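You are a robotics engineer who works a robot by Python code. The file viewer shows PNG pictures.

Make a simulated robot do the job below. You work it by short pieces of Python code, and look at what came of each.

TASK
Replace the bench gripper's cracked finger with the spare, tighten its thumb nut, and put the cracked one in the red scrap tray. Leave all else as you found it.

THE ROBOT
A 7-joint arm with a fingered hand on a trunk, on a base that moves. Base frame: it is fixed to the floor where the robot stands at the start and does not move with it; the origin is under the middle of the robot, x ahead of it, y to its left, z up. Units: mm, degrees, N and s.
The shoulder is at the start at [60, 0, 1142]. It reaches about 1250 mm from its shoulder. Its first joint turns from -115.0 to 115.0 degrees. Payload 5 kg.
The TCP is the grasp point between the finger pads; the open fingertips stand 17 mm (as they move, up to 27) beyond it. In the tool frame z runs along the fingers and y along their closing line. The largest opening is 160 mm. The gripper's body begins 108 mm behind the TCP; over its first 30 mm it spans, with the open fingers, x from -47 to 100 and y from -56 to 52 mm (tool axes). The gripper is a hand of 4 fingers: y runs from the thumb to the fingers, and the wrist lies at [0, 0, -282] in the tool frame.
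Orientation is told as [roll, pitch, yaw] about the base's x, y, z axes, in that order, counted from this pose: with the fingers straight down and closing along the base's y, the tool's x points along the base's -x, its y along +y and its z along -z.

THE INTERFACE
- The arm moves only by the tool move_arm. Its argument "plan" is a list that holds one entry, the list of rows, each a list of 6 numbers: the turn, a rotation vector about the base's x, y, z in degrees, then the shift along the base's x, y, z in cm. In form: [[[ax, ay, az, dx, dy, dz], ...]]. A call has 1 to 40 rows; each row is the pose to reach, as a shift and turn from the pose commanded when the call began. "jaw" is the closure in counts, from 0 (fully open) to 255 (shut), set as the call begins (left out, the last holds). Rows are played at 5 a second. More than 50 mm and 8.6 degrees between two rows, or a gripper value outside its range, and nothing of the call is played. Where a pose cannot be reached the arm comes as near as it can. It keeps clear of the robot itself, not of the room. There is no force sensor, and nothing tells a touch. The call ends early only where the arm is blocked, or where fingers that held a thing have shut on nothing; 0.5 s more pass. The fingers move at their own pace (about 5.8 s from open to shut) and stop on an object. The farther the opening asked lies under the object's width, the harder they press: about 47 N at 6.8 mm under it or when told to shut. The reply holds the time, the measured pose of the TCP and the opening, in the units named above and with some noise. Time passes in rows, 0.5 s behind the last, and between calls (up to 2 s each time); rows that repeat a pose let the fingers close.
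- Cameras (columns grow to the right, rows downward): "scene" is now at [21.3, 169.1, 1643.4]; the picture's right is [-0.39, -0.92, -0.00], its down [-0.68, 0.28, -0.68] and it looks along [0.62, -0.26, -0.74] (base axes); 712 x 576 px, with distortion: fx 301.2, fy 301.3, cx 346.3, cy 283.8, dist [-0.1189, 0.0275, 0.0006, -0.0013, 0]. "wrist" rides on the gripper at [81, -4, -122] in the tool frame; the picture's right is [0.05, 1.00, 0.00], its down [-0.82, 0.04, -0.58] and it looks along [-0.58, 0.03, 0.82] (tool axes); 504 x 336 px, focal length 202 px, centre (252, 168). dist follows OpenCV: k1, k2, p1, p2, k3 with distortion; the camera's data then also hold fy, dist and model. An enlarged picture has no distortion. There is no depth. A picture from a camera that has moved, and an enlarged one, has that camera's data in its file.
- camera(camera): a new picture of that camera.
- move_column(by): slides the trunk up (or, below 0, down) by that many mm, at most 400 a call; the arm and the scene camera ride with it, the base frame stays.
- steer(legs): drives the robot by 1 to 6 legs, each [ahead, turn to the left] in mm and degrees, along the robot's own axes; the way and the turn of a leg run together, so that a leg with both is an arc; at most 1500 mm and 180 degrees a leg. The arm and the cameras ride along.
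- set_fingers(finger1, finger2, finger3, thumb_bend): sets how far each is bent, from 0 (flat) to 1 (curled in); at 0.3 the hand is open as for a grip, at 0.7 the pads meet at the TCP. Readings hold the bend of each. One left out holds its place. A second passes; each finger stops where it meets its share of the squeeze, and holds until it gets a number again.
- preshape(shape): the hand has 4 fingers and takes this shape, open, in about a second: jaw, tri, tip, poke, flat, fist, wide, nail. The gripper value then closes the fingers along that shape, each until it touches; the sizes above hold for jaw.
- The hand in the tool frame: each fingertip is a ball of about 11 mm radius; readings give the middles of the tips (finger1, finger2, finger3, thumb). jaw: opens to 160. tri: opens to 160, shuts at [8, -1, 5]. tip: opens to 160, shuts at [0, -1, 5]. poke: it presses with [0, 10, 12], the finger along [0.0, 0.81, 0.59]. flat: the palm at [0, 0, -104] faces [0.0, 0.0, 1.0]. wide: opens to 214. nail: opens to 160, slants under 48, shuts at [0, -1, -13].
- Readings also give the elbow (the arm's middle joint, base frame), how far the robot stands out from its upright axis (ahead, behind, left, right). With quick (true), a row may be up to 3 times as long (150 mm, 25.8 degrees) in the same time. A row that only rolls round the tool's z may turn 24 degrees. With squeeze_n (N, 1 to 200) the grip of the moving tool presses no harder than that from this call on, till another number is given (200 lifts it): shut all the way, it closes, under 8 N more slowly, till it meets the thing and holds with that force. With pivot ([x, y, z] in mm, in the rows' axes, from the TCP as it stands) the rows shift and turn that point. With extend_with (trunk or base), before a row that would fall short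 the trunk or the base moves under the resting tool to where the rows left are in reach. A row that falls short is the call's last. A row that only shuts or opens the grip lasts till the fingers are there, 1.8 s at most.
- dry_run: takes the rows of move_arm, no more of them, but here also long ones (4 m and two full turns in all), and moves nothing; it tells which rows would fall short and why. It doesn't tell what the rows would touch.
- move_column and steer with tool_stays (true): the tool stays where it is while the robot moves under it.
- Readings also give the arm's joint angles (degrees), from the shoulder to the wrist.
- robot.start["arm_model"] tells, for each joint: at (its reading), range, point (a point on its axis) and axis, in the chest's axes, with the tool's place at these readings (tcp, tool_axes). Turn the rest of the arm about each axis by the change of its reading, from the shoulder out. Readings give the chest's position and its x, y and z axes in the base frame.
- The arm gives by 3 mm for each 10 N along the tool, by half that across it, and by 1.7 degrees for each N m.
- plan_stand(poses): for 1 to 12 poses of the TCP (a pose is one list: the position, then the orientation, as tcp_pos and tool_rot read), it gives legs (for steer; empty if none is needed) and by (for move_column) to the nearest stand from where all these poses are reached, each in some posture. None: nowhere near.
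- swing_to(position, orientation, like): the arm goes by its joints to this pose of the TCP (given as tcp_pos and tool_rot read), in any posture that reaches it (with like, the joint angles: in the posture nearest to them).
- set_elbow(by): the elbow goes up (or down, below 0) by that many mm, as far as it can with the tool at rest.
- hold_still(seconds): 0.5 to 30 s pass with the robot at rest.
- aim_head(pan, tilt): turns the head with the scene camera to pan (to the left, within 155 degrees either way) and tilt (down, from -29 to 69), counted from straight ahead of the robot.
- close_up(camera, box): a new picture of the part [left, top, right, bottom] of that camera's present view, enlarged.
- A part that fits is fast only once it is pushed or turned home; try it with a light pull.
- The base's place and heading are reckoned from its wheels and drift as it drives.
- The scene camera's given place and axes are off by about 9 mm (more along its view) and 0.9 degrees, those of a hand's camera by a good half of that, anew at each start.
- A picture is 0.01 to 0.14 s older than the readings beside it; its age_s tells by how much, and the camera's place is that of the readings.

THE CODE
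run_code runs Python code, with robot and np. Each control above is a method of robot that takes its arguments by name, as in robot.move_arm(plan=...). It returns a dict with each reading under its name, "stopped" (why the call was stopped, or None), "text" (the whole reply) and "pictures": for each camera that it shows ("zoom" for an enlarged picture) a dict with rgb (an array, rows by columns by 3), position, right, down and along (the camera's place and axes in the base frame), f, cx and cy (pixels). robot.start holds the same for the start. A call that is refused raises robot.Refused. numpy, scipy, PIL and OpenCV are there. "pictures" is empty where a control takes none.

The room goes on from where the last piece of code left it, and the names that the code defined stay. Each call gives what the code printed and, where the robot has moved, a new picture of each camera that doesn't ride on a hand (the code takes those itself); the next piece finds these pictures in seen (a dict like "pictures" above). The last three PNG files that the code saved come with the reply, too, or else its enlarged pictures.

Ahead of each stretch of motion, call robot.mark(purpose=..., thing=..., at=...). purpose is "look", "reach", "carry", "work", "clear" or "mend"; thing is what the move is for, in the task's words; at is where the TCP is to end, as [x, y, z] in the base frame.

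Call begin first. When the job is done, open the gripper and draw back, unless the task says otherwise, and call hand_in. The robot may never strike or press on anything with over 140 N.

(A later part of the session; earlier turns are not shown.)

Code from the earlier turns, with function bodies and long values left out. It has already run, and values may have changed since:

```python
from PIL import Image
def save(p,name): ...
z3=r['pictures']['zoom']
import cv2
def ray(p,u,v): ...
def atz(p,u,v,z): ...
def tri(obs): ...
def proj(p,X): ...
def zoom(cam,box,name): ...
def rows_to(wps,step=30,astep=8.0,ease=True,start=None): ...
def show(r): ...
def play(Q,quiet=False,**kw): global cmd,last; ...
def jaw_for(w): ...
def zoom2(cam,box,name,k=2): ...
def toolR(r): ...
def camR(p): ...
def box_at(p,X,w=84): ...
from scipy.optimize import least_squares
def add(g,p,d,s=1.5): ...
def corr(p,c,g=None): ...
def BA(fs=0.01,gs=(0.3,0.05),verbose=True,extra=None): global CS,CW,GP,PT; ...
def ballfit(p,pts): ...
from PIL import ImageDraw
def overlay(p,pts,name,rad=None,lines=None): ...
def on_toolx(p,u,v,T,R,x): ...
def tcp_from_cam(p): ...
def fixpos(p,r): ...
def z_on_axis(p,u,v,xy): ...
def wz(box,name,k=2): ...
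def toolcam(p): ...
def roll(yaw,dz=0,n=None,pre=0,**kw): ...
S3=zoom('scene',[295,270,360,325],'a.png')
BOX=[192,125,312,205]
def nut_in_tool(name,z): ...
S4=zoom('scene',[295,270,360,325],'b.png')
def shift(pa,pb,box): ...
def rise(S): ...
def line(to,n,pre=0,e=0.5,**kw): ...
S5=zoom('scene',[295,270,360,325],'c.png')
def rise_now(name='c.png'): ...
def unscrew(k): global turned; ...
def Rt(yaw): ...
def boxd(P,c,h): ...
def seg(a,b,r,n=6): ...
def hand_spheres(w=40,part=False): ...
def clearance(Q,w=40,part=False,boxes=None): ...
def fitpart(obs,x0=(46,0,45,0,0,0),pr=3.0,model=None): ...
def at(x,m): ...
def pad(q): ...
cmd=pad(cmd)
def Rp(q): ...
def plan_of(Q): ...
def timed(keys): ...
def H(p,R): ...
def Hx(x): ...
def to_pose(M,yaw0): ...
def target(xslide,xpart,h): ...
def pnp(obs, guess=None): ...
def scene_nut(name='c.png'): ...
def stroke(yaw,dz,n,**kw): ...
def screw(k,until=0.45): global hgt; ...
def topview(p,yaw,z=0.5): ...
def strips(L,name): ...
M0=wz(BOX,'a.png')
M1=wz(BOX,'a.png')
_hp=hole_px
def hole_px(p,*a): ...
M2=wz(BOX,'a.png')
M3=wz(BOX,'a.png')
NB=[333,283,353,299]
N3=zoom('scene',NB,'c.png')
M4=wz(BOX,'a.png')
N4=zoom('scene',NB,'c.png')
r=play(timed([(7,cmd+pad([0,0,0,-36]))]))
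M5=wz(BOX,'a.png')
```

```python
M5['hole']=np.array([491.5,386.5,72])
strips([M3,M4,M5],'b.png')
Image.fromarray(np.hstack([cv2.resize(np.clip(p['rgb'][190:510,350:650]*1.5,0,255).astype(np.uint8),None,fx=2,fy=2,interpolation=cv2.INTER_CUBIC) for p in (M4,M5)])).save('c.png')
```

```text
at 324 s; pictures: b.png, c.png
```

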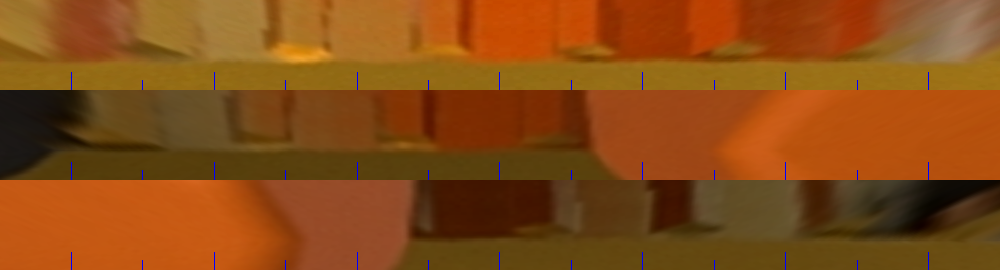

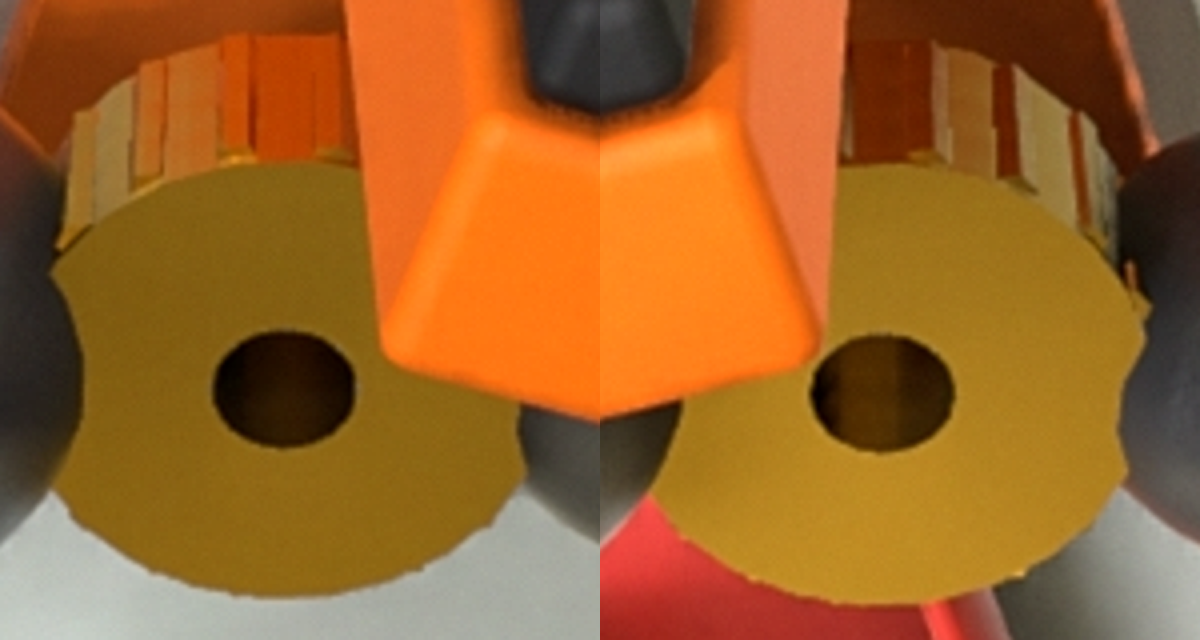

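```python
r=stroke(-73,932.8-cmd[2],2,jaw=jaw_for(34)); show(r)
M6=wz(BOX,'a.png'); print(hole_px(M6),rise_now())
N6=zoom('scene',NB,'c.png')
r=play([cmd.copy()]+list(timed([(3,cmd+pad([0,0,0,-10]))])),jaw=255,squeeze_n=40)
M7=wz(BOX,'a.png'); print(hole_px(M7))
N7=zoom('scene',NB,'c.png')
try: strips([M6,M7],'b.png')
except Exception as e: print(e)
Image.fromarray(np.hstack([N6['rgb'],N7['rgb']])).save('c.png')
```

```text
stopped None | t 325.8 tcp [611.6, -79.8, 932.1] rot [0.1, -0.2, -72.7] w 34.4 
 tips [[29.6, 123.6, -13.8], [-0.2, 28.2, 6.4], [-30.5, 124.2, -15.8], [0.2, -29.1, 4.4]] bend [0.02, 0.62, 0.02, 0.62] 
 q [21.0, 27.1, 15.3, 119.3, -12.4, 35.0, -14.5] elbow [310.2, -84.0, 1568.2] chest [0.8, 0.9, 1142.3]
a.png 4.20 times; it has an f, cx and cy of its own 848.3 252.0 180.6
[486.12 376.85  72.5 ] [-0.06  0.04  0.99]
rows 3 max step 0.0 max turn 4.8
stopped None | t 327.8 tcp [609.4, -79.8, 930.6] rot [0.0, 0.0, -83.1] w 19.4 
 tips [[29.7, 100.8, 2.4], [0.3, 19.3, 5.9], [-29.7, 100.7, 1.9], [0.0, -20.8, 2.8]] bend [0.22, 0.66, 0.22, 0.65] 
 q [18.8, 26.9, 12.7, 119.4, -10.1, 34.5, -6.1] elbow [310.5, -74.0, 1567.7] chest [0.8, 0.5, 1142.2]
a.png 4.20 times; it has an f, cx and cy of its own 848.3 252.0 180.6
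[485.95 390.5   73.87]
at 328 s; pictures: scene, a.png, b.png, c.png
```

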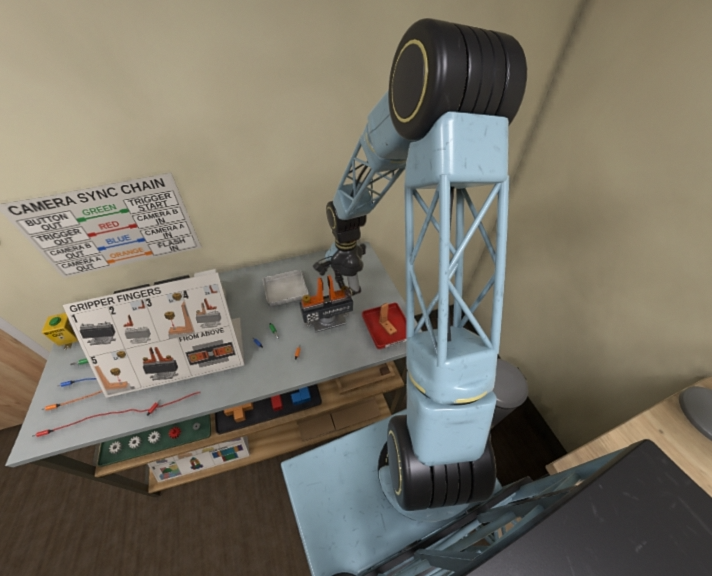

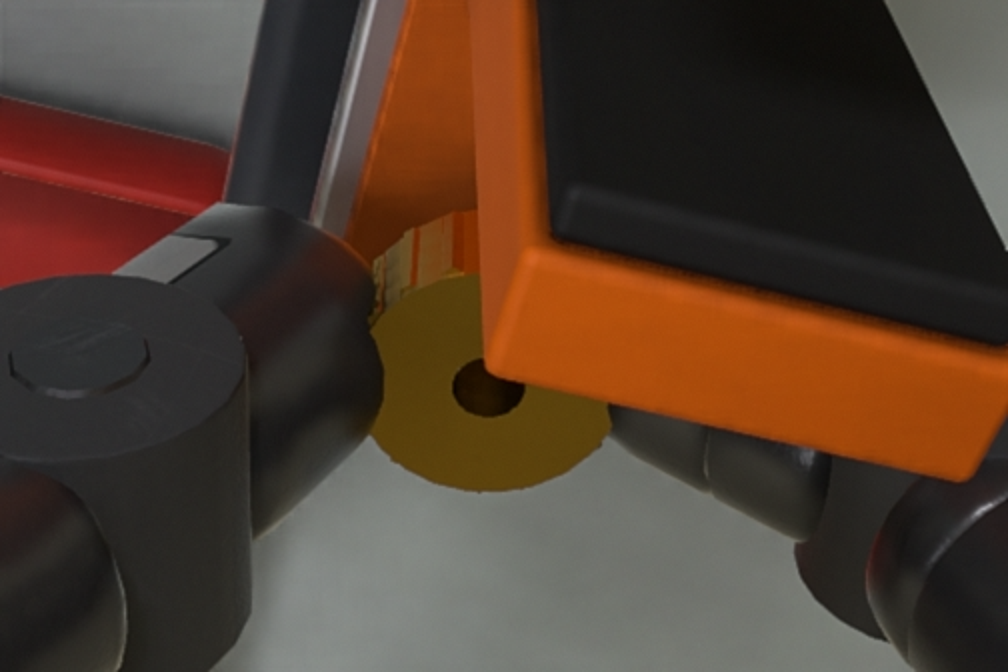

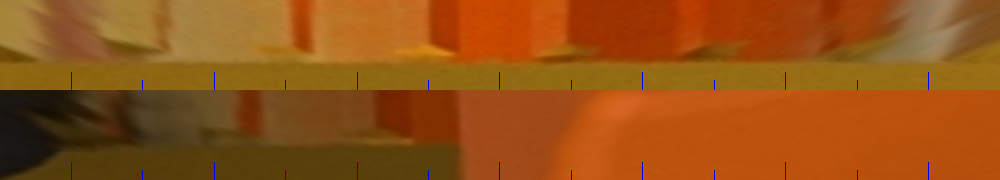

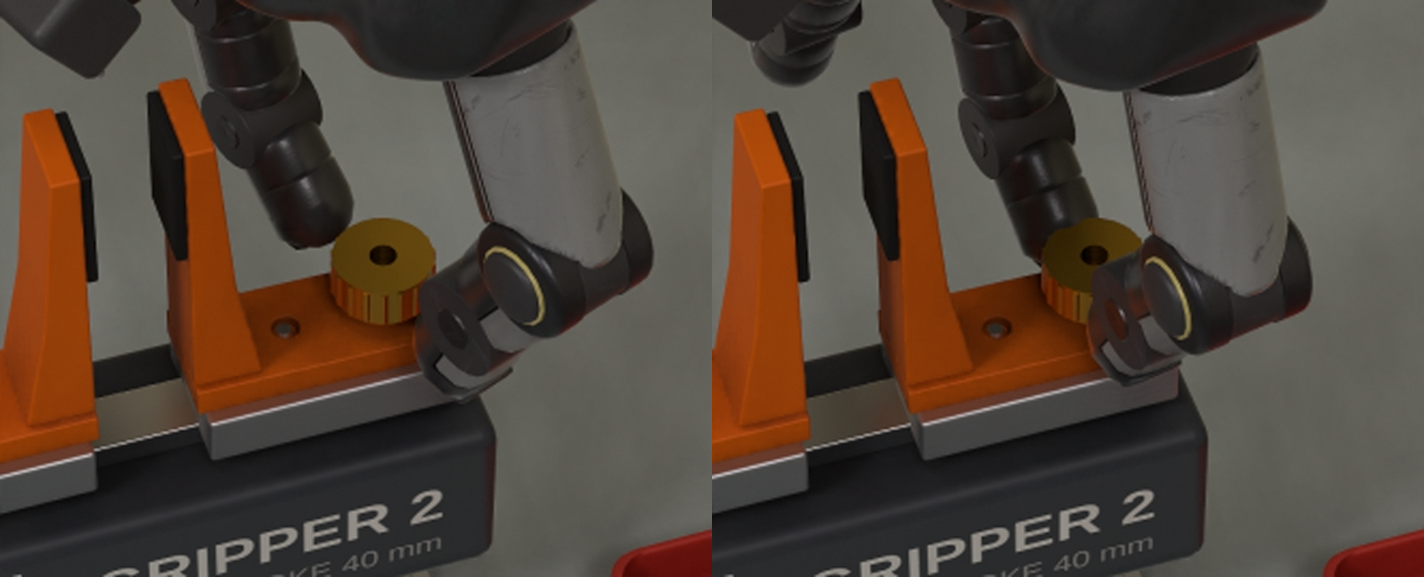

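```python
M7['hole']=np.array([489,387.5,72])
r=play(timed([(7,cmd+pad([0,0,0,-33]))]))
M8=wz(BOX,'a.png'); print(hole_px(M8))
s=shift(M5,M8,(465,355,535,425)); print(s); M8['hole']=M5['hole']+[s[0],s[1],0]
strips([M5,M6,M7,M8],'b.png')
N8=zoom('scene',NB,'c.png')
```

```text
rows 7 max step 0.0 max turn 7.0
stopped None | t 329.5 tcp [611.3, -78.6, 932.3] rot [0.2, 0.0, -115.4] w 19.7 
 tips [[30.2, 98.4, 2.6], [0.3, 19.3, 5.9], [-30.5, 98.4, 3.9], [0.0, -20.8, 2.8]] bend [0.23, 0.66, 0.24, 0.65] 
 q [11.8, 26.5, 4.3, 119.4, -3.4, 34.0, 20.3] elbow [317.5, -50.7, 1570.0] chest [0.7, 0.9, 1142.3]
a.png 4.20 times; it has an f, cx and cy of its own 848.3 252.0 180.6
[464.65 347.03 196.24]
[-5.45  8.07  0.99]
at 329 s; pictures: scene, a.png, b.png, c.png
```

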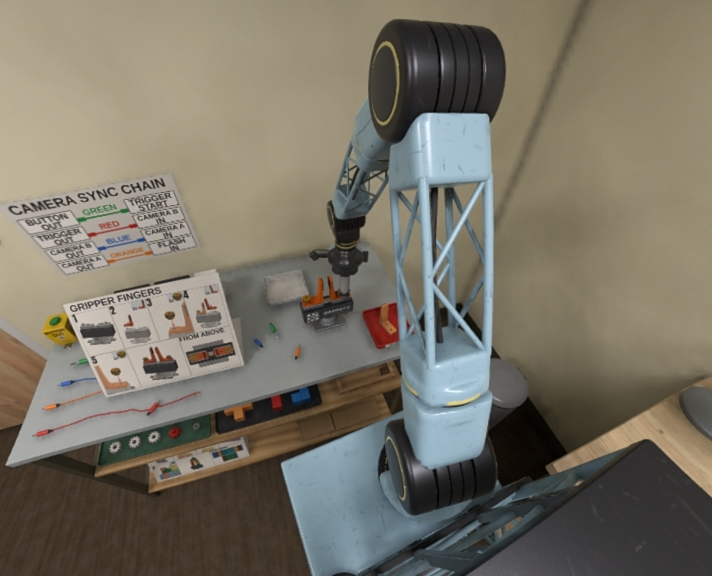

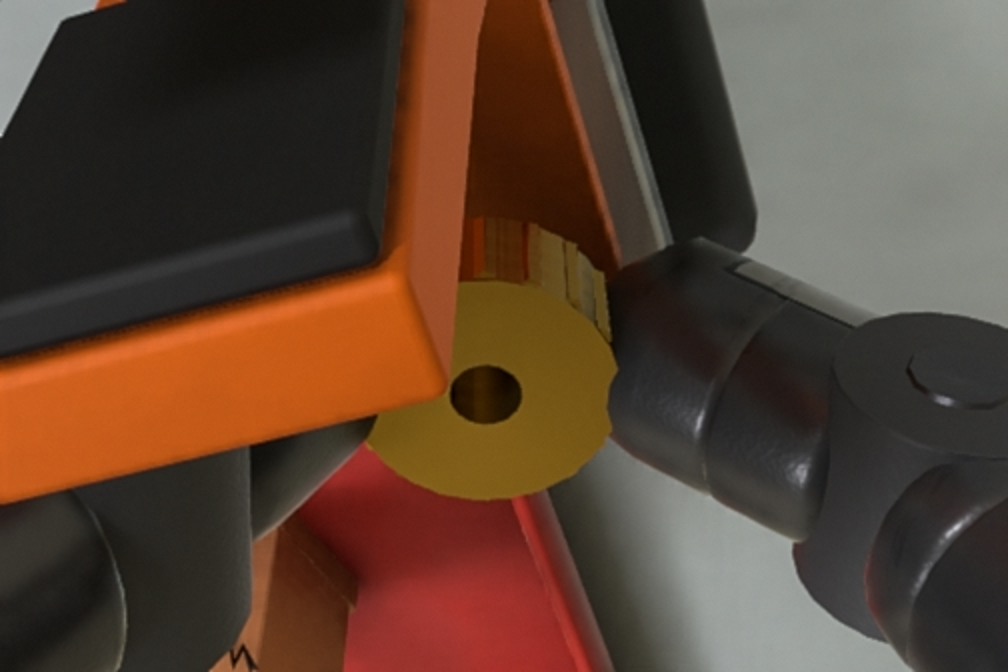

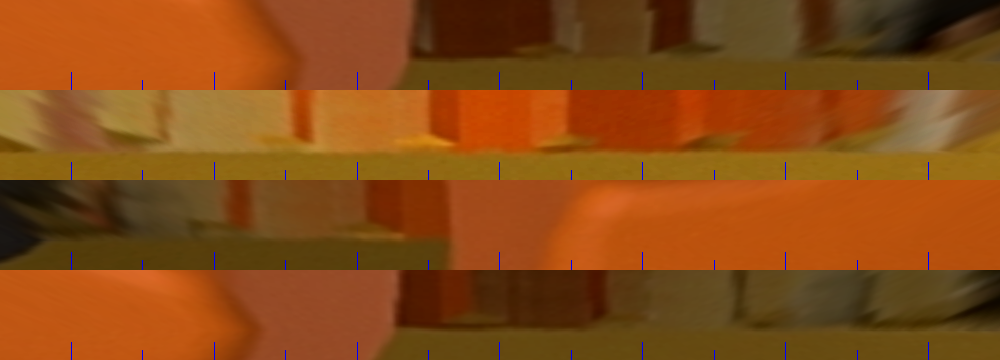

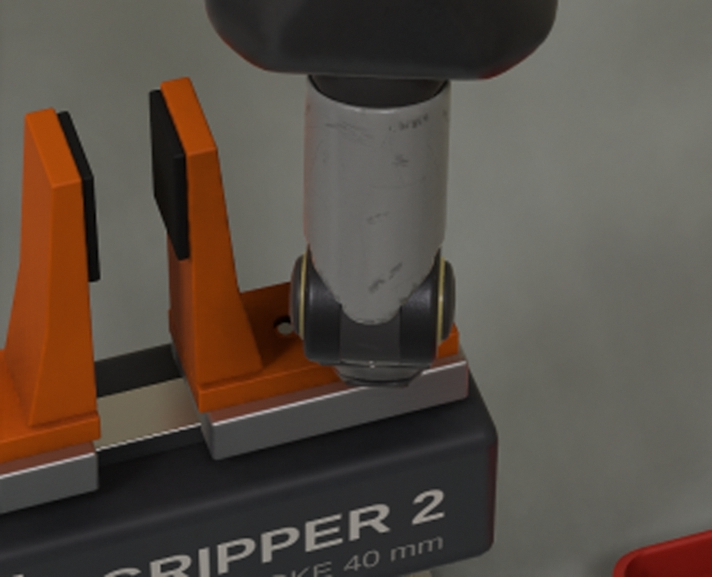

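```python
def rim(p,z=0.5):
    c=toolcam(p); h=hole_px(p); C=atz(c,h[0],h[1],z)
    th=np.arange(122,238,0.25); rs=np.arange(11,13.5,0.02); t=np.radians(th)
    M=np.array([proj(c,C+np.c_[rr*np.cos(t),rr*np.sin(t),0*t]) for rr in rs],np.float32)-0.5
    im=cv2.remap(p['rgb'],M[...,0],M[...,1],cv2.INTER_CUBIC).astype(float)
    a=im[:12].mean(0); b=im[-12:].mean(0); w=np.clip(((im-b)*(a-b)).sum(2)/((a-b)**2).sum(1),0,1)
    R=11+w.sum(0)*0.02; R-=np.polyval(np.polyfit(th-180,R,3),th-180)
    F=(R*np.hanning(len(R))*np.exp(1j*18*t)).sum()/np.hanning(len(R)).sum()*2
    return (np.degrees(np.angle(F))/18)%20,abs(F),th,R
import matplotlib; matplotlib.use('Agg')
```

```text
Traceback (most recent call last):
  File "code68", line 10, in <module>
    import matplotlib; matplotlib.use('Agg')
    ^^^^^^^^^^^^^^^^^
ModuleNotFoundError: No module named 'matplotlib'
at 329 s; pictures: none, as the robot has not moved
```

```python
def rimplot(L,name):
    im=Image.new('RGB',(1100,90*len(L)),'white'); d=ImageDraw.Draw(im)
    for a in range(-180,20,20): d.line([((a+190)*5,0),((a+190)*5,90*len(L))],fill=(200,200,200))
    for i,(n,p) in enumerate(L):
        ph,amp,th,R=rim(p); yaw=p['read']['tool_rot'][2]
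        print(n,'yaw',yaw,'hand phase',round(ph,1),'amp',round(amp,3),'room phase',round((yaw+180-ph)%20,1))
        d.line([((yaw+180-a+190)*5,90*i+50-150*r) for a,r in zip(th,R)],fill='black'); d.text((3,90*i+5),n,fill='red')
    im.save(name)
rimplot([('M0',M0),('M1',M1),('M2',M2),('M3',M3),('M4',M4),('M5',M5),('M6',M6),('M7',M7),('M8',M8)],'a.png')
```

```text
M0 yaw -65.5 hand phase 14.1 amp 0.016 room phase 0.4
M1 yaw -116.0 hand phase 10.0 amp 0.033 room phase 14.0
M2 yaw -129.8 hand phase 8.4 amp 0.032 room phase 1.8
M3 yaw -65.6 hand phase 10.7 amp 0.039 room phase 3.7
M4 yaw -80.0 hand phase 6.8 amp 0.015 room phase 13.2
M5 yaw -115.4 hand phase 6.7 amp 0.047 room phase 17.9
M6 yaw -72.7 hand phase 9.6 amp 0.034 room phase 17.7
M7 yaw -83.1 hand phase 2.2 amp 0.027 room phase 14.7
M8 yaw -115.4 hand phase 17.0 amp 0.021 room phase 7.6
at 329 s; pictures: a.png
```

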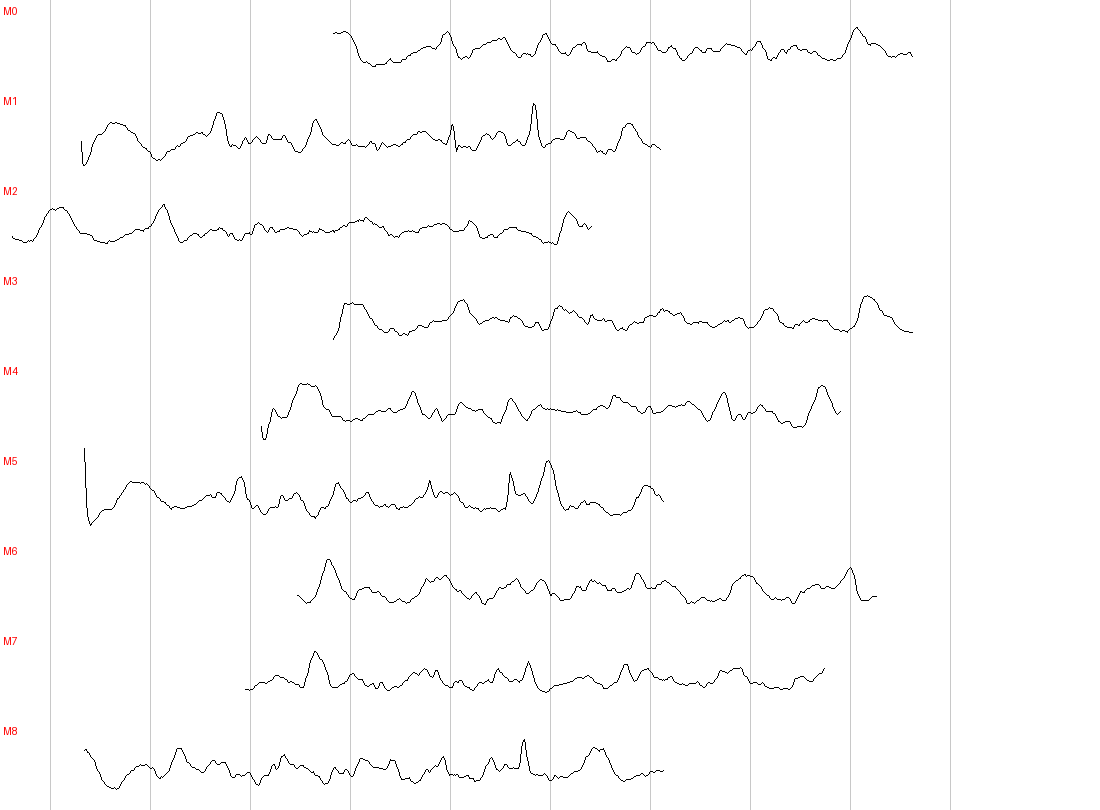

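```python
def phase(p,h=(487,386),z=0.5):
    c=toolcam(p); C=atz(c,h[0],h[1],z)
    th=np.arange(125,235,0.25); t=np.radians(th)
    for it,(r0,r1) in enumerate(((9.5,14.5),(11,13.5),(11,13.5))):
        rs=np.arange(r0,r1,0.02)
        M=np.array([proj(c,C+np.c_[rr*np.cos(t),rr*np.sin(t),0*t]) for rr in rs],np.float32)-0.5
        im=cv2.remap(p['rgb'],M[...,0],M[...,1],cv2.INTER_CUBIC).astype(float)
        a=im[:12].mean(0); b=im[-12:].mean(0); w=np.clip(((im-b)*(a-b)).sum(2)/((a-b)**2).sum(1),0,1)
        R=r0+w.sum(0)*0.02; A=np.c_[np.cos(t),np.sin(t)]
        d=least_squares(lambda d:A@d-(R-11.95),[0,0],loss='soft_l1',f_scale=0.1).x; C=C+[d[0],d[1],0]
    R=np.clip(R-np.polyval(np.polyfit(th-180,R,3),th-180),-.2,.2)
    F=(R*np.exp(1j*18*t)).mean()*2; ph=(np.degrees(np.angle(F))/18)%20; yaw=p['read']['tool_rot'][2]
    print('yaw',yaw,'centre',C[:2],'amp',round(abs(F),3),'room phase',round((yaw+180-ph)%20,1)); return (yaw+180-ph)%20
for p in (M3,M4,M5,M6,M7,M8): phase(p)
r=stroke(-73,932.7-cmd[2],2,jaw=jaw_for(34))
P0=wz(BOX,'a.png'); print(rise_now()); ph=phase(P0); PP=[P0]
for i in range(3):
    Q=list(timed([(3,cmd+pad([0,0,0,-15]))]))
    r=play(([cmd.copy()] if i==0 else [])+Q,quiet=True,jaw=255,squeeze_n=40); print(r['tcp_pos'],r['tool_rot'],r['grip_width'],cmd[3])
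    p=wz(BOX,'a.png'); PP.append(p); new=phase(p); dd=(ph-new+2.5)%20-2.5; ph=new; print('nut turned',round(dd,1))
    if i>0 and dd<3: break
Image.fromarray(np.hstack([np.clip(p['rgb'][190:520,330:660]*1.4,0,255).astype(np.uint8) for p in PP])).save('b.png')
```

```text
yaw -65.6 centre [-0.1  -0.32] amp 0.041 room phase 3.1
yaw -80.0 centre [-0.74  0.69] amp 0.018 room phase 12.9
yaw -115.4 centre [-1.21  0.56] amp 0.049 room phase 17.8
yaw -72.7 centre [0.22 0.15] amp 0.041 room phase 17.6
yaw -83.1 centre [-1.1   0.38] amp 0.032 room phase 15.6
yaw -115.4 centre [-2.12  0.18] amp 0.022 room phase 8.5
a.png 4.20 times; it has an f, cx and cy of its own 848.3 252.0 180.6
[-0.1  -0.06  0.98]
yaw -72.6 centre [-0.14  0.12] amp 0.023 room phase 6.0
rows 3 max step 0.0 max turn 7.2
[610.9, -78.8, 930.4] [0.0, 0.1, -87.7] 18.0 -88.0
a.png 4.20 times; it has an f, cx and cy of its own 848.3 252.0 180.6
yaw -87.7 centre [-1.53  0.56] amp 0.026 room phase 1.8
nut turned 4.2
rows 3 max step 0.0 max turn 7.2
[610.7, -78.3, 930.8] [0.2, 0.2, -102.9] 18.1 -103.0
a.png 4.20 times; it has an f, cx and cy of its own 848.3 252.0 180.6
yaw -102.9 centre [-2.24  0.16] amp 0.006 room phase 16.5
nut turned 5.3
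rows 3 max step 0.0 max turn 7.2
[610.6, -78.3, 931.9] [0.3, 0.2, -117.5] 18.1 -118.0
a.png 4.20 times; it has an f, cx and cy of its own 848.3 252.0 180.6
yaw -117.5 centre [-2.93  0.61] amp 0.041 room phase 2.5
nut turned 14.0
at 335 s; pictures: scene, c.png, a.png, b.png
```

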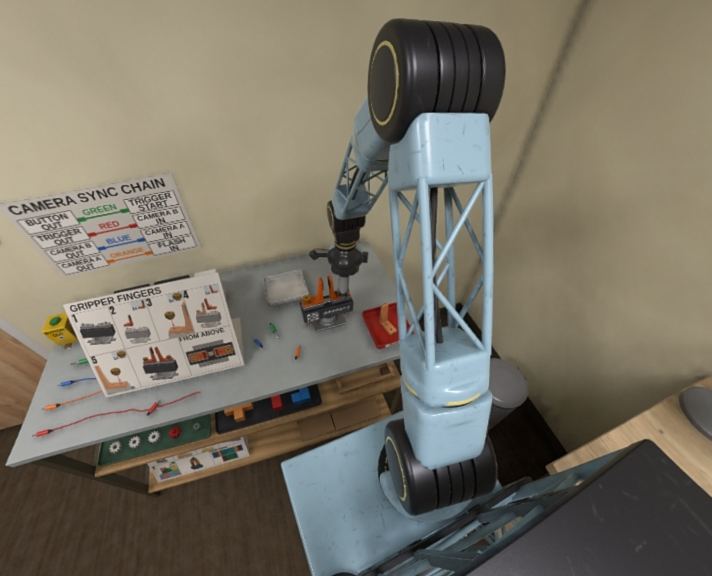

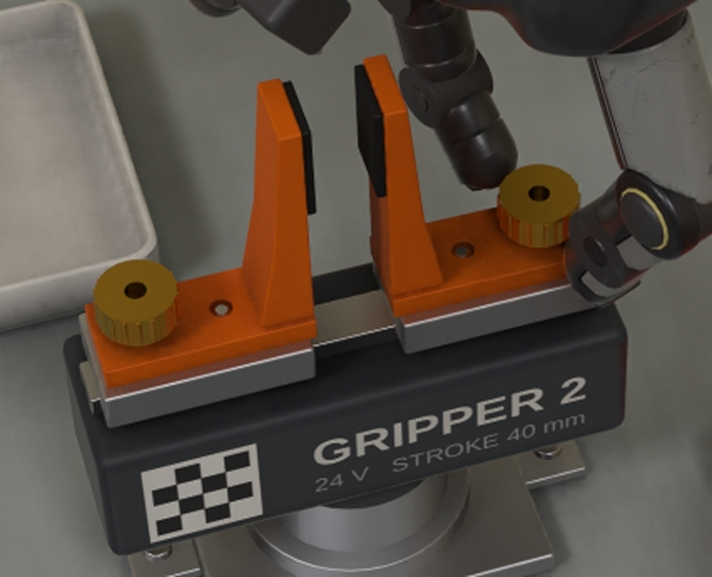

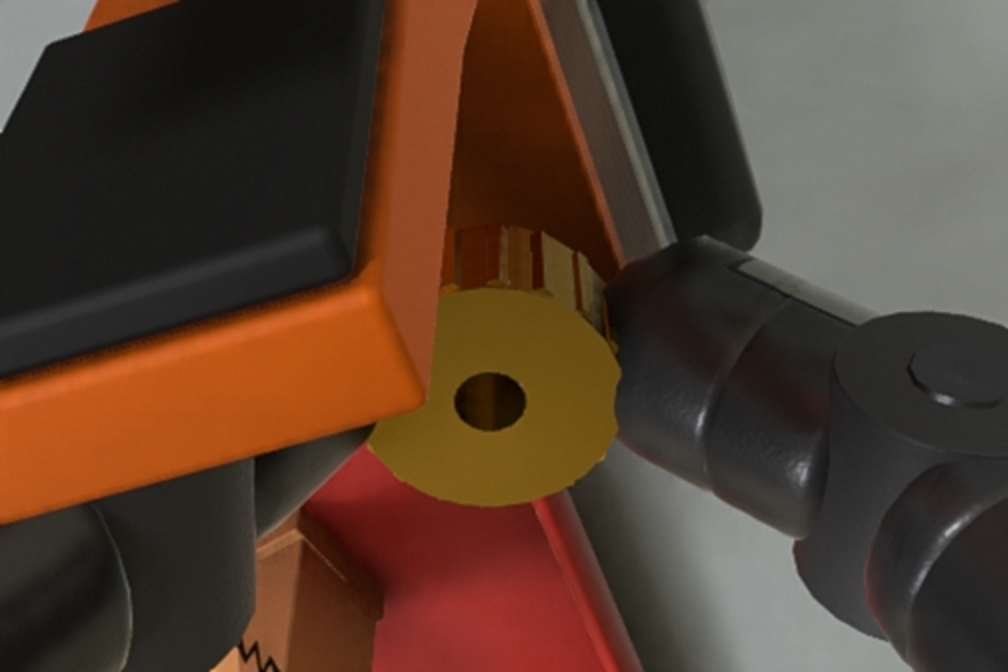

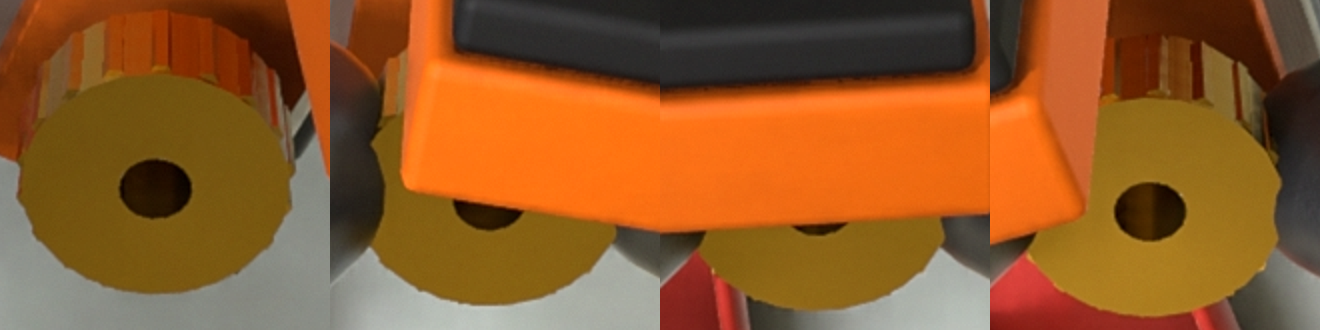

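```python
def polar(p,C,z=0.5):
    c=toolcam(p); C=np.r_[C,z]; yaw=p['read']['tool_rot'][2]
    wa=np.arange(-190,10,0.125); t=np.radians(yaw+180-wa)
    M=np.array([proj(c,C+np.c_[rr*np.cos(t),rr*np.sin(t),0*t]) for rr in np.linspace(13,11,110)],np.float32)-0.5
    im=np.clip(cv2.remap(p['rgb'],M[...,0],M[...,1],cv2.INTER_CUBIC)*1.5,0,255).astype(np.uint8)
    for a in range(-180,1,20): cv2.line(im,(int((a+190)*8),90),(int((a+190)*8),110),(0,0,255),1); cv2.line(im,(int((a+190)*8),0),(int((a+190)*8),15),(0,0,255),1)
    return im
Image.fromarray(np.vstack([polar(p,C) for p,C in [(M5,(-1.21,.56)),(M6,(.22,.15)),(M7,(-1.1,.38)),(M8,(-2.12,.18))]+list(zip(PP,[(-.14,.12),(-1.53,.56),(-2.24,.16),(-2.93,.61)]))])).save('a.png')
Image.fromarray(np.vstack([cv2.resize(np.clip(p['rgb'][390:520,340:640]*1.5,0,255).astype(np.uint8),None,fx=3.3,fy=3.3,interpolation=cv2.INTER_CUBIC) for p in PP[1:]])).save('b.png')
```

```text
at 335 s; pictures: a.png, b.png
```

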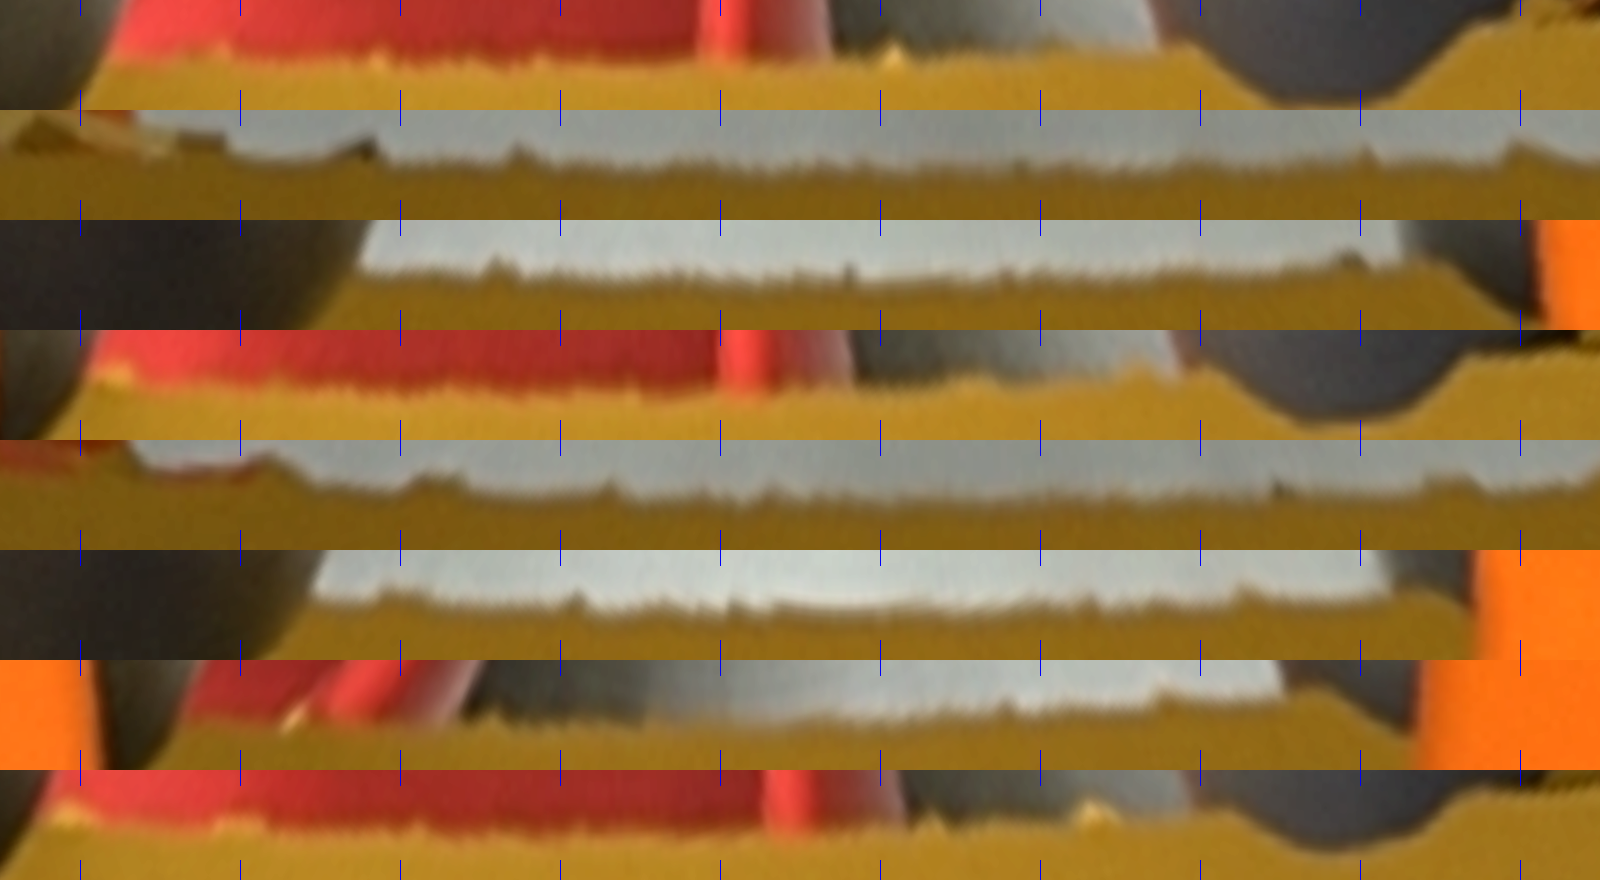

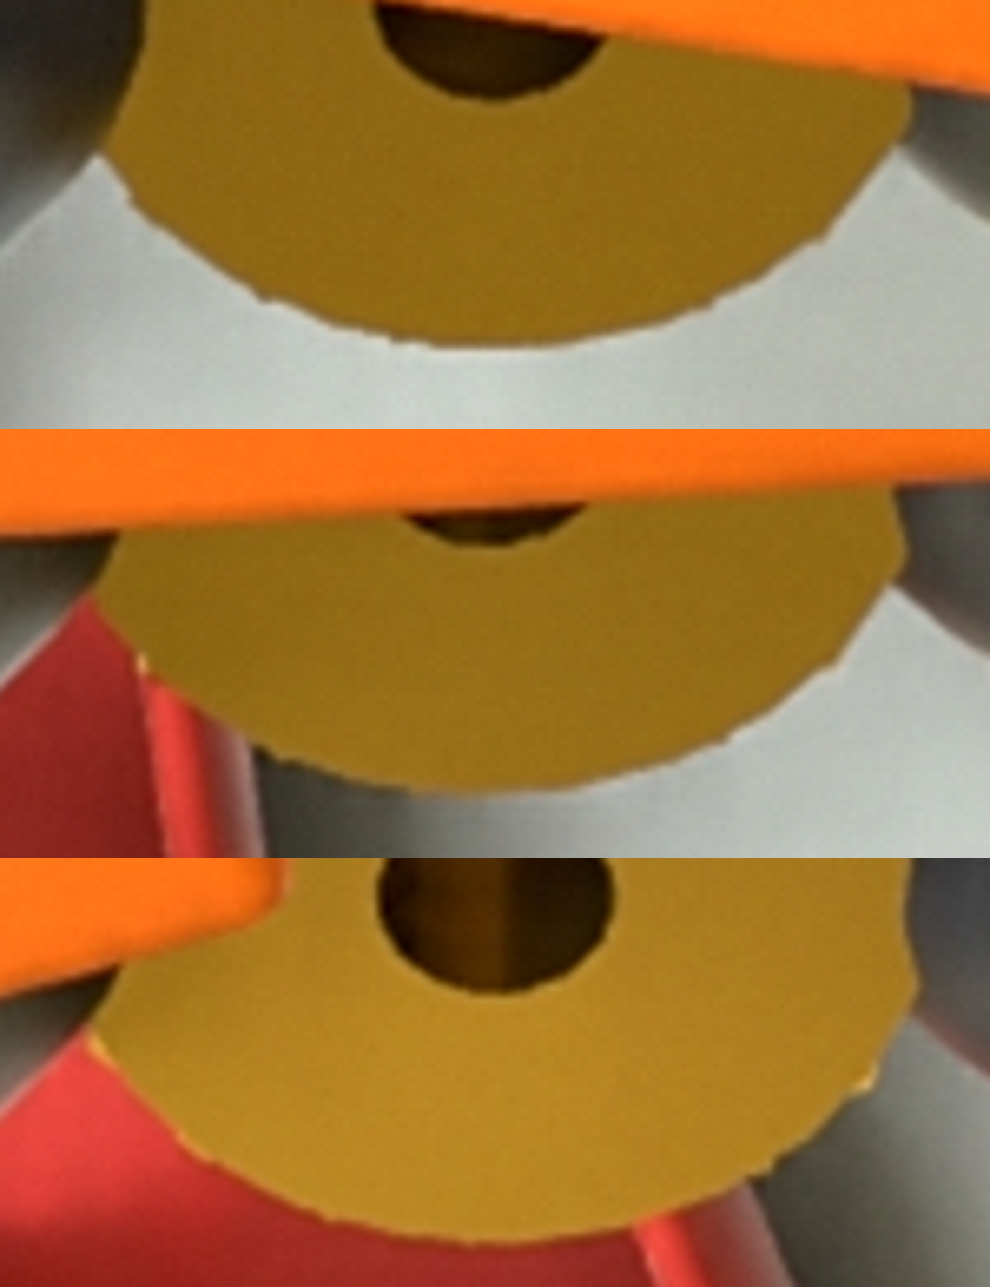

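```python
cur=np.array(Image.open('c.png').convert('RGB')); print(cur.shape)
def ecc(a,b,box,ch):
    x0,y0,x1,y1=box; f=lambda im:cv2.GaussianBlur(ch(im.astype(np.float32)),(0,0),1.0)
    W=np.array([[1,0,x0],[0,1,y0]],np.float32)
    cc,W=cv2.findTransformECC(np.ascontiguousarray(f(a)[y0:y1,x0:x1]),f(b),W,cv2.MOTION_TRANSLATION,(3,200,1e-6),None,1)
    return np.array([W[0,2]-x0,W[1,2]-y0,cc])
gray=lambda im:im.mean(2); blue=lambda im:im[...,2]/(im.sum(2)+1)*255
def compare(cur):
    for n,b,ch in (('text',(400,380,600,470),gray),('checker',(140,440,270,540),gray),('slide',(400,300,560,350),gray),('left hole',(120,278,150,302),gray),('left rim',(115,250,155,270),blue),('right hole',(524,181,554,205),gray),('right rim',(526,155,562,175),blue),('foot',(385,270,560,325),gray),('upright',(350,50,420,130),gray)):
        try: print(n,ecc(z3['rgb'],cur,b,ch))
        except Exception as e: print(n,'no fit')
compare(cur)
```

```text
(577, 712, 3)
text [-0.31  0.3   0.99]
checker [-0.34  0.35  1.  ]
slide [-0.41  0.46  0.98]
left hole [-0.34  0.43  1.  ]
left rim [-0.26  0.33  1.  ]
right hole [-0.51  0.46  0.99]
right rim [-0.31  0.44  1.  ]
foot [-0.45  0.46  0.85]
upright [1.55 5.42 0.7 ]
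at 335 s; pictures: none, as the robot has not moved
```

```python
def rise_ecc(cur):
    ref=np.mean([ecc(z3['rgb'],cur,b,ch) for b,ch in (((400,380,600,470),gray),((140,440,270,540),gray),((120,278,150,302),gray),((115,250,155,270),blue))],axis=0)
    a=ecc(z3['rgb'],cur,(524,181,554,205),gray); return (a-ref)[1]/-2.19,(a-ref)[0]/3.3,a[2]
for n,S in (('80',S3),('165',S4),('315',S5)): print(n,np.round(rise_ecc(S['rgb']),3))
print('P0',np.round(rise_ecc(cur),3))
k=N3['f']/z3['f']*2.19; print(k)
for n,N in (('M4',N4),('M6',N6),('M7',N7)):
    ref=np.mean([ecc(N3['rgb'],N['rgb'],b,gray) for b in ((200,480,460,560),(20,100,105,300),(190,400,330,470))],axis=0)
    a=ecc(N3['rgb'],N['rgb'],(366,240,404,270),gray); print(n,ref,a,(a-ref)[1]/-k)
```

```text
80 [0.41 0.01 0.99]
165 [ 0.58 -0.03  1.  ]
315 [ 0.89 -0.06  0.98]
P0 [-0.05 -0.06  0.99]
2.79842606707317
M4 [-1.42  0.03  1.  ] [-2.06  0.08  0.97] -0.017965515480639117
M6 [-2.07  0.28  1.  ] [-2.25  0.46  1.  ] -0.0667084153905769
M7 [-2.56  0.32  1.  ] [-3.53  0.5   0.95] -0.06131212671011581
at 335 s; pictures: none, as the robot has not moved
```

```python
r=stroke(-74,932.7-cmd[2],2,jaw=jaw_for(34))
Q0=wz(BOX,'a.png'); S20=zoom('scene',[295,270,360,325],'c.png'); print(np.round(rise_ecc(S20['rgb']),3)); ph=phase(Q0); QQ=[Q0]
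for i,(n,a) in enumerate(((5,-24),(4,-18))):
    Q=list(timed([(n,cmd+pad([0,0,0,a]))]))
    r=play(([cmd.copy()] if i==0 else [])+Q,quiet=True,jaw=255,squeeze_n=50); print(r['tcp_pos'],r['tool_rot'],r['grip_width'],cmd[3])
    p=wz(BOX,'a.png'); QQ.append(p); new=phase(p); dd=(ph-new+2.5)%20-2.5; ph=new; print('nut turned',round(dd,1))
Image.fromarray(np.hstack([np.clip(p['rgb'][190:540,330:660]*1.4,0,255).astype(np.uint8) for p in QQ])).save('b.png')
```

```text
a.png 4.20 times; it has an f, cx and cy of its own 848.3 252.0 180.6
[-0.17 -0.03  0.99]
yaw -73.9 centre [-0.69 -0.58] amp 0.028 room phase 3.8
rows 5 max step 0.0 max turn 7.1
[610.9, -79.6, 931.8] [0.1, 0.2, -97.2] 20.4 -98.0
a.png 4.20 times; it has an f, cx and cy of its own 848.3 252.0 180.6
yaw -97.2 centre [-0.94 -0.04] amp 0.026 room phase 13.2
nut turned 10.6
rows 4 max step 0.0 max turn 6.2
[611.2, -75.8, 931.0] [0.4, 0.3, -115.8] 20.3 -116.0
a.png 4.20 times; it has an f, cx and cy of its own 848.3 252.0 180.6
code70:8: RuntimeWarning: invalid value encountered in divide
  a=im[:12].mean(0); b=im[-12:].mean(0); w=np.clip(((im-b)*(a-b)).sum(2)/((a-b)**2).sum(1),0,1)
Traceback (most recent call last):
  File "code74", line 6, in <module>
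    p=wz(BOX,'a.png'); QQ.append(p); new=phase(p); dd=(ph-new+2.5)%20-2.5; ph=new; print('nut turned',round(dd,1))
                                         ~~~~~^^^
  File "code70", line 10, in phase
    d=least_squares(lambda d:A@d-(R-11.95),[0,0],loss='soft_l1',f_scale=0.1).x; C=C+[d[0],d[1],0]
      ~~~~~~~~~~~~~^^^^^^^^^^^^^^^^^^^^^^^^^^^^^^^^^^^^^^^^^^^^^^^^^^^^^^^^^
ValueError: Residuals are not finite in the initial point.
at 342 s; pictures: scene, c.png, a.png
```

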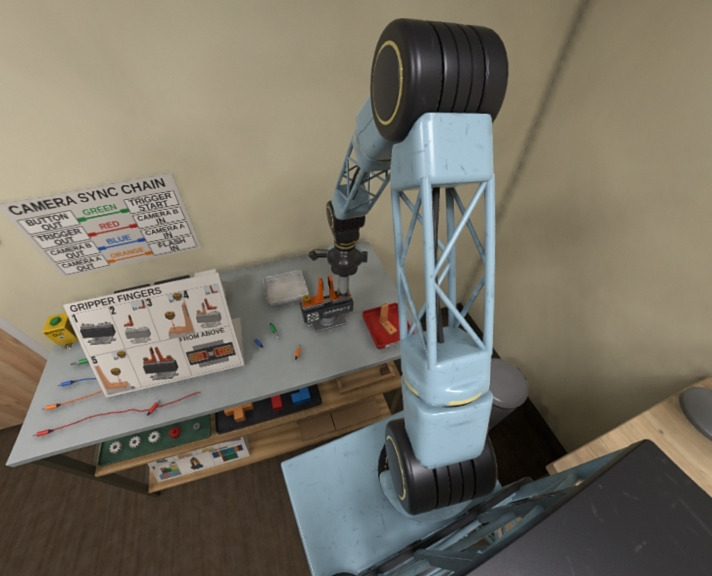

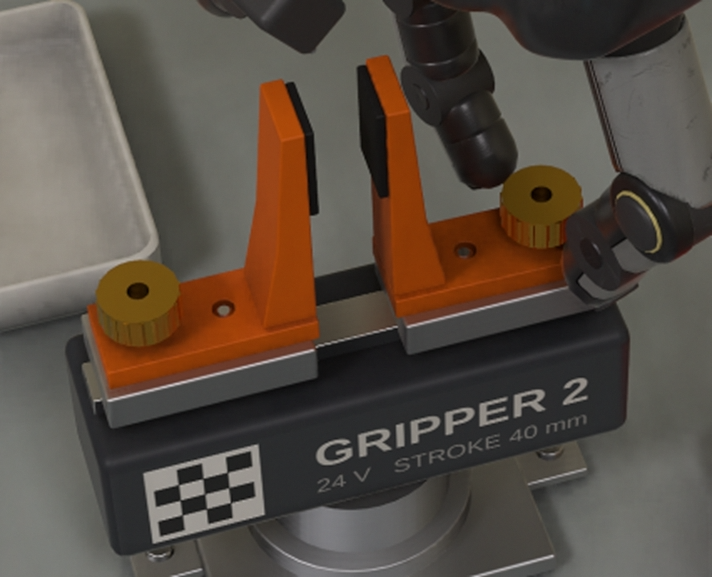

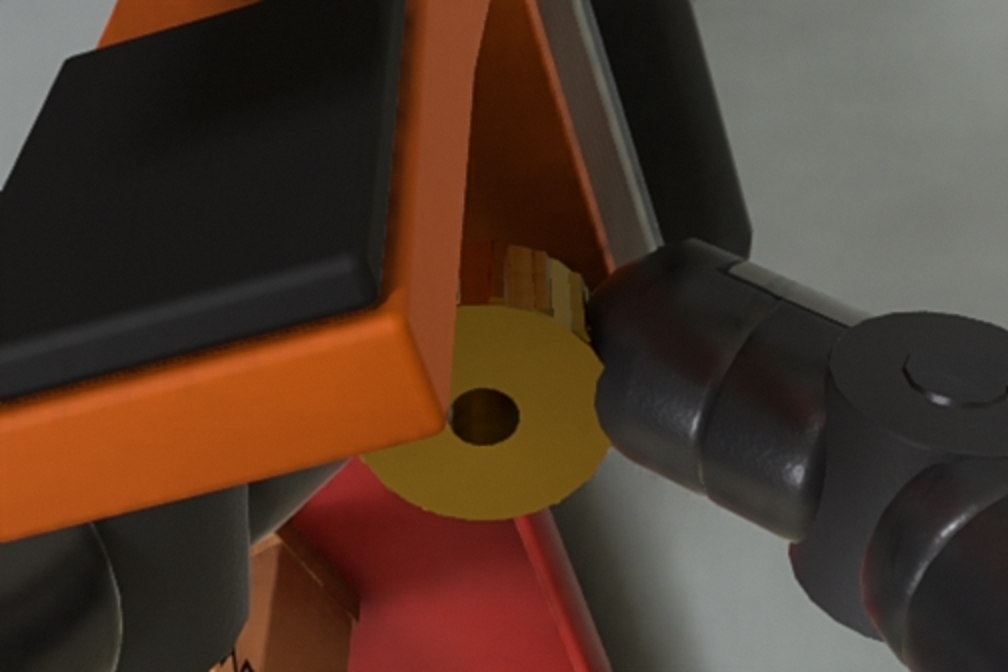

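```python
phase(QQ[-1],(484,416))
QQ[-1]['hole']=np.array([484,416.5,72]); PP[-1]['hole']=np.array([490,401.5,72])
strips([PP[-1],Q0,QQ[-1]],'b.png')
Image.fromarray(np.vstack([polar(p,C) for p,C in zip(QQ,[(-.69,-.58),(-.94,-.04),tuple(atz(toolcam(Q0),484,416.5,.5)[:2])])])).save('a.png')
```

```text
yaw -115.8 centre [-4.65  0.1 ] amp 0.024 room phase 1.4
at 342 s; pictures: b.png, a.png
```

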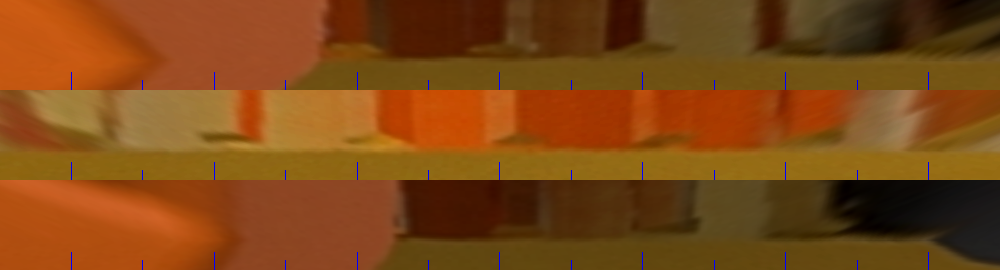

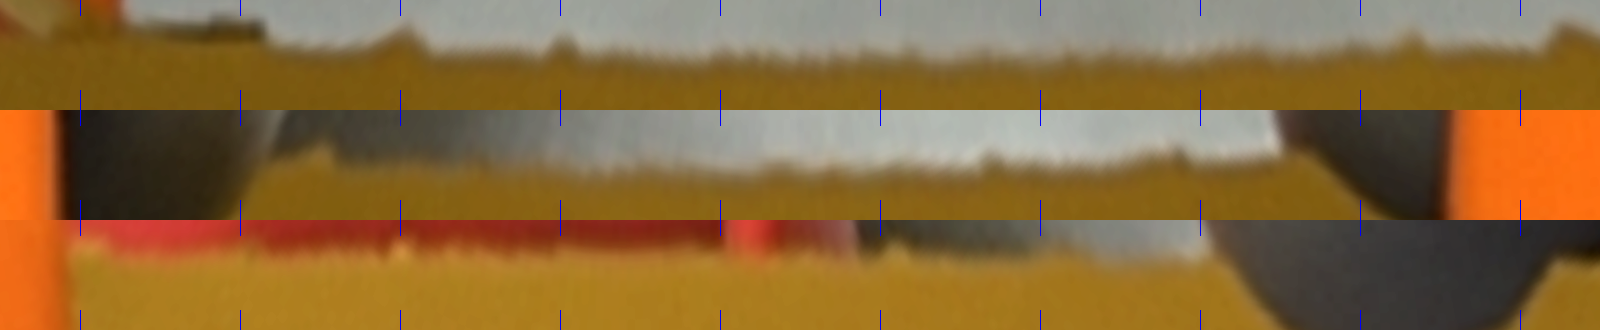

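```python
robot.mark(purpose='clear',thing='thumb nut',at=[570,-160,1090])
r=play([cmd],jaw=jaw_for(38))
Q=timed([(3,[cmd[0],cmd[1],965,-114]),(6,[cmd[0]-2,cmd[1]-6,1028,-100]),(11,[585,-130,1078,-66]),(15,[570,-160,1090,-50])])
r=play(Q,jaw=jaw_for(110))
Z1=zoom('scene',[295,270,360,325],'a.png'); print(np.round(rise_ecc(Z1['rgb']),3)); compare(Z1['rgb'])
Z2=zoom('scene',[245,240,435,375],'b.png')
Z3=zoom('scene',[20,255,260,450],'c.png')
```

```text
stopped None | t 343.5 tcp [610.9, -78.5, 933.0] rot [0.2, 0.1, -116.0] w 39.7 
 tips [[30.0, 124.2, -13.8], [0.3, 30.0, 6.3], [-30.0, 121.0, -11.6], [0.1, -31.6, 4.4]] bend [0.02, 0.61, 0.03, 0.6] 
 q [12.6, 26.4, 5.2, 119.4, -4.0, 34.1, 21.4] elbow [313.2, -49.9, 1572.0] chest [0.3, 0.6, 1142.4]
rows 15 max step 24.2 max turn 7.6
stopped None | t 346.9 tcp [570.2, -159.9, 1090.4] rot [0.2, -0.1, -50.0] w 105.8 
 tips [[30.1, 125.1, -15.6], [0.4, 64.0, 5.8], [-30.5, 124.2, -13.8], [-0.6, -66.5, 4.9]] bend [0.01, 0.43, 0.02, 0.44] 
 q [31.1, 12.2, 15.3, 116.3, -3.9, 51.8, -53.7] elbow [192.1, -66.8, 1622.6] chest [0.2, 0.4, 1142.4]
[-0.09 -0.06  1.  ]
text [-0.01  1.17  0.99]
checker [0.13 1.16 1.  ]
slide [-0.22  1.46  0.98]
left hole [0.22 1.32 1.  ]
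left rim [0.18 1.25 1.  ]
right hole [-0.07  1.43  1.  ]
right rim [-0.12  1.42  1.  ]
foot [0.81 1.15 0.89]
upright [1.62 0.8  0.94]
at 347 s; pictures: scene, a.png, b.png, c.png
```

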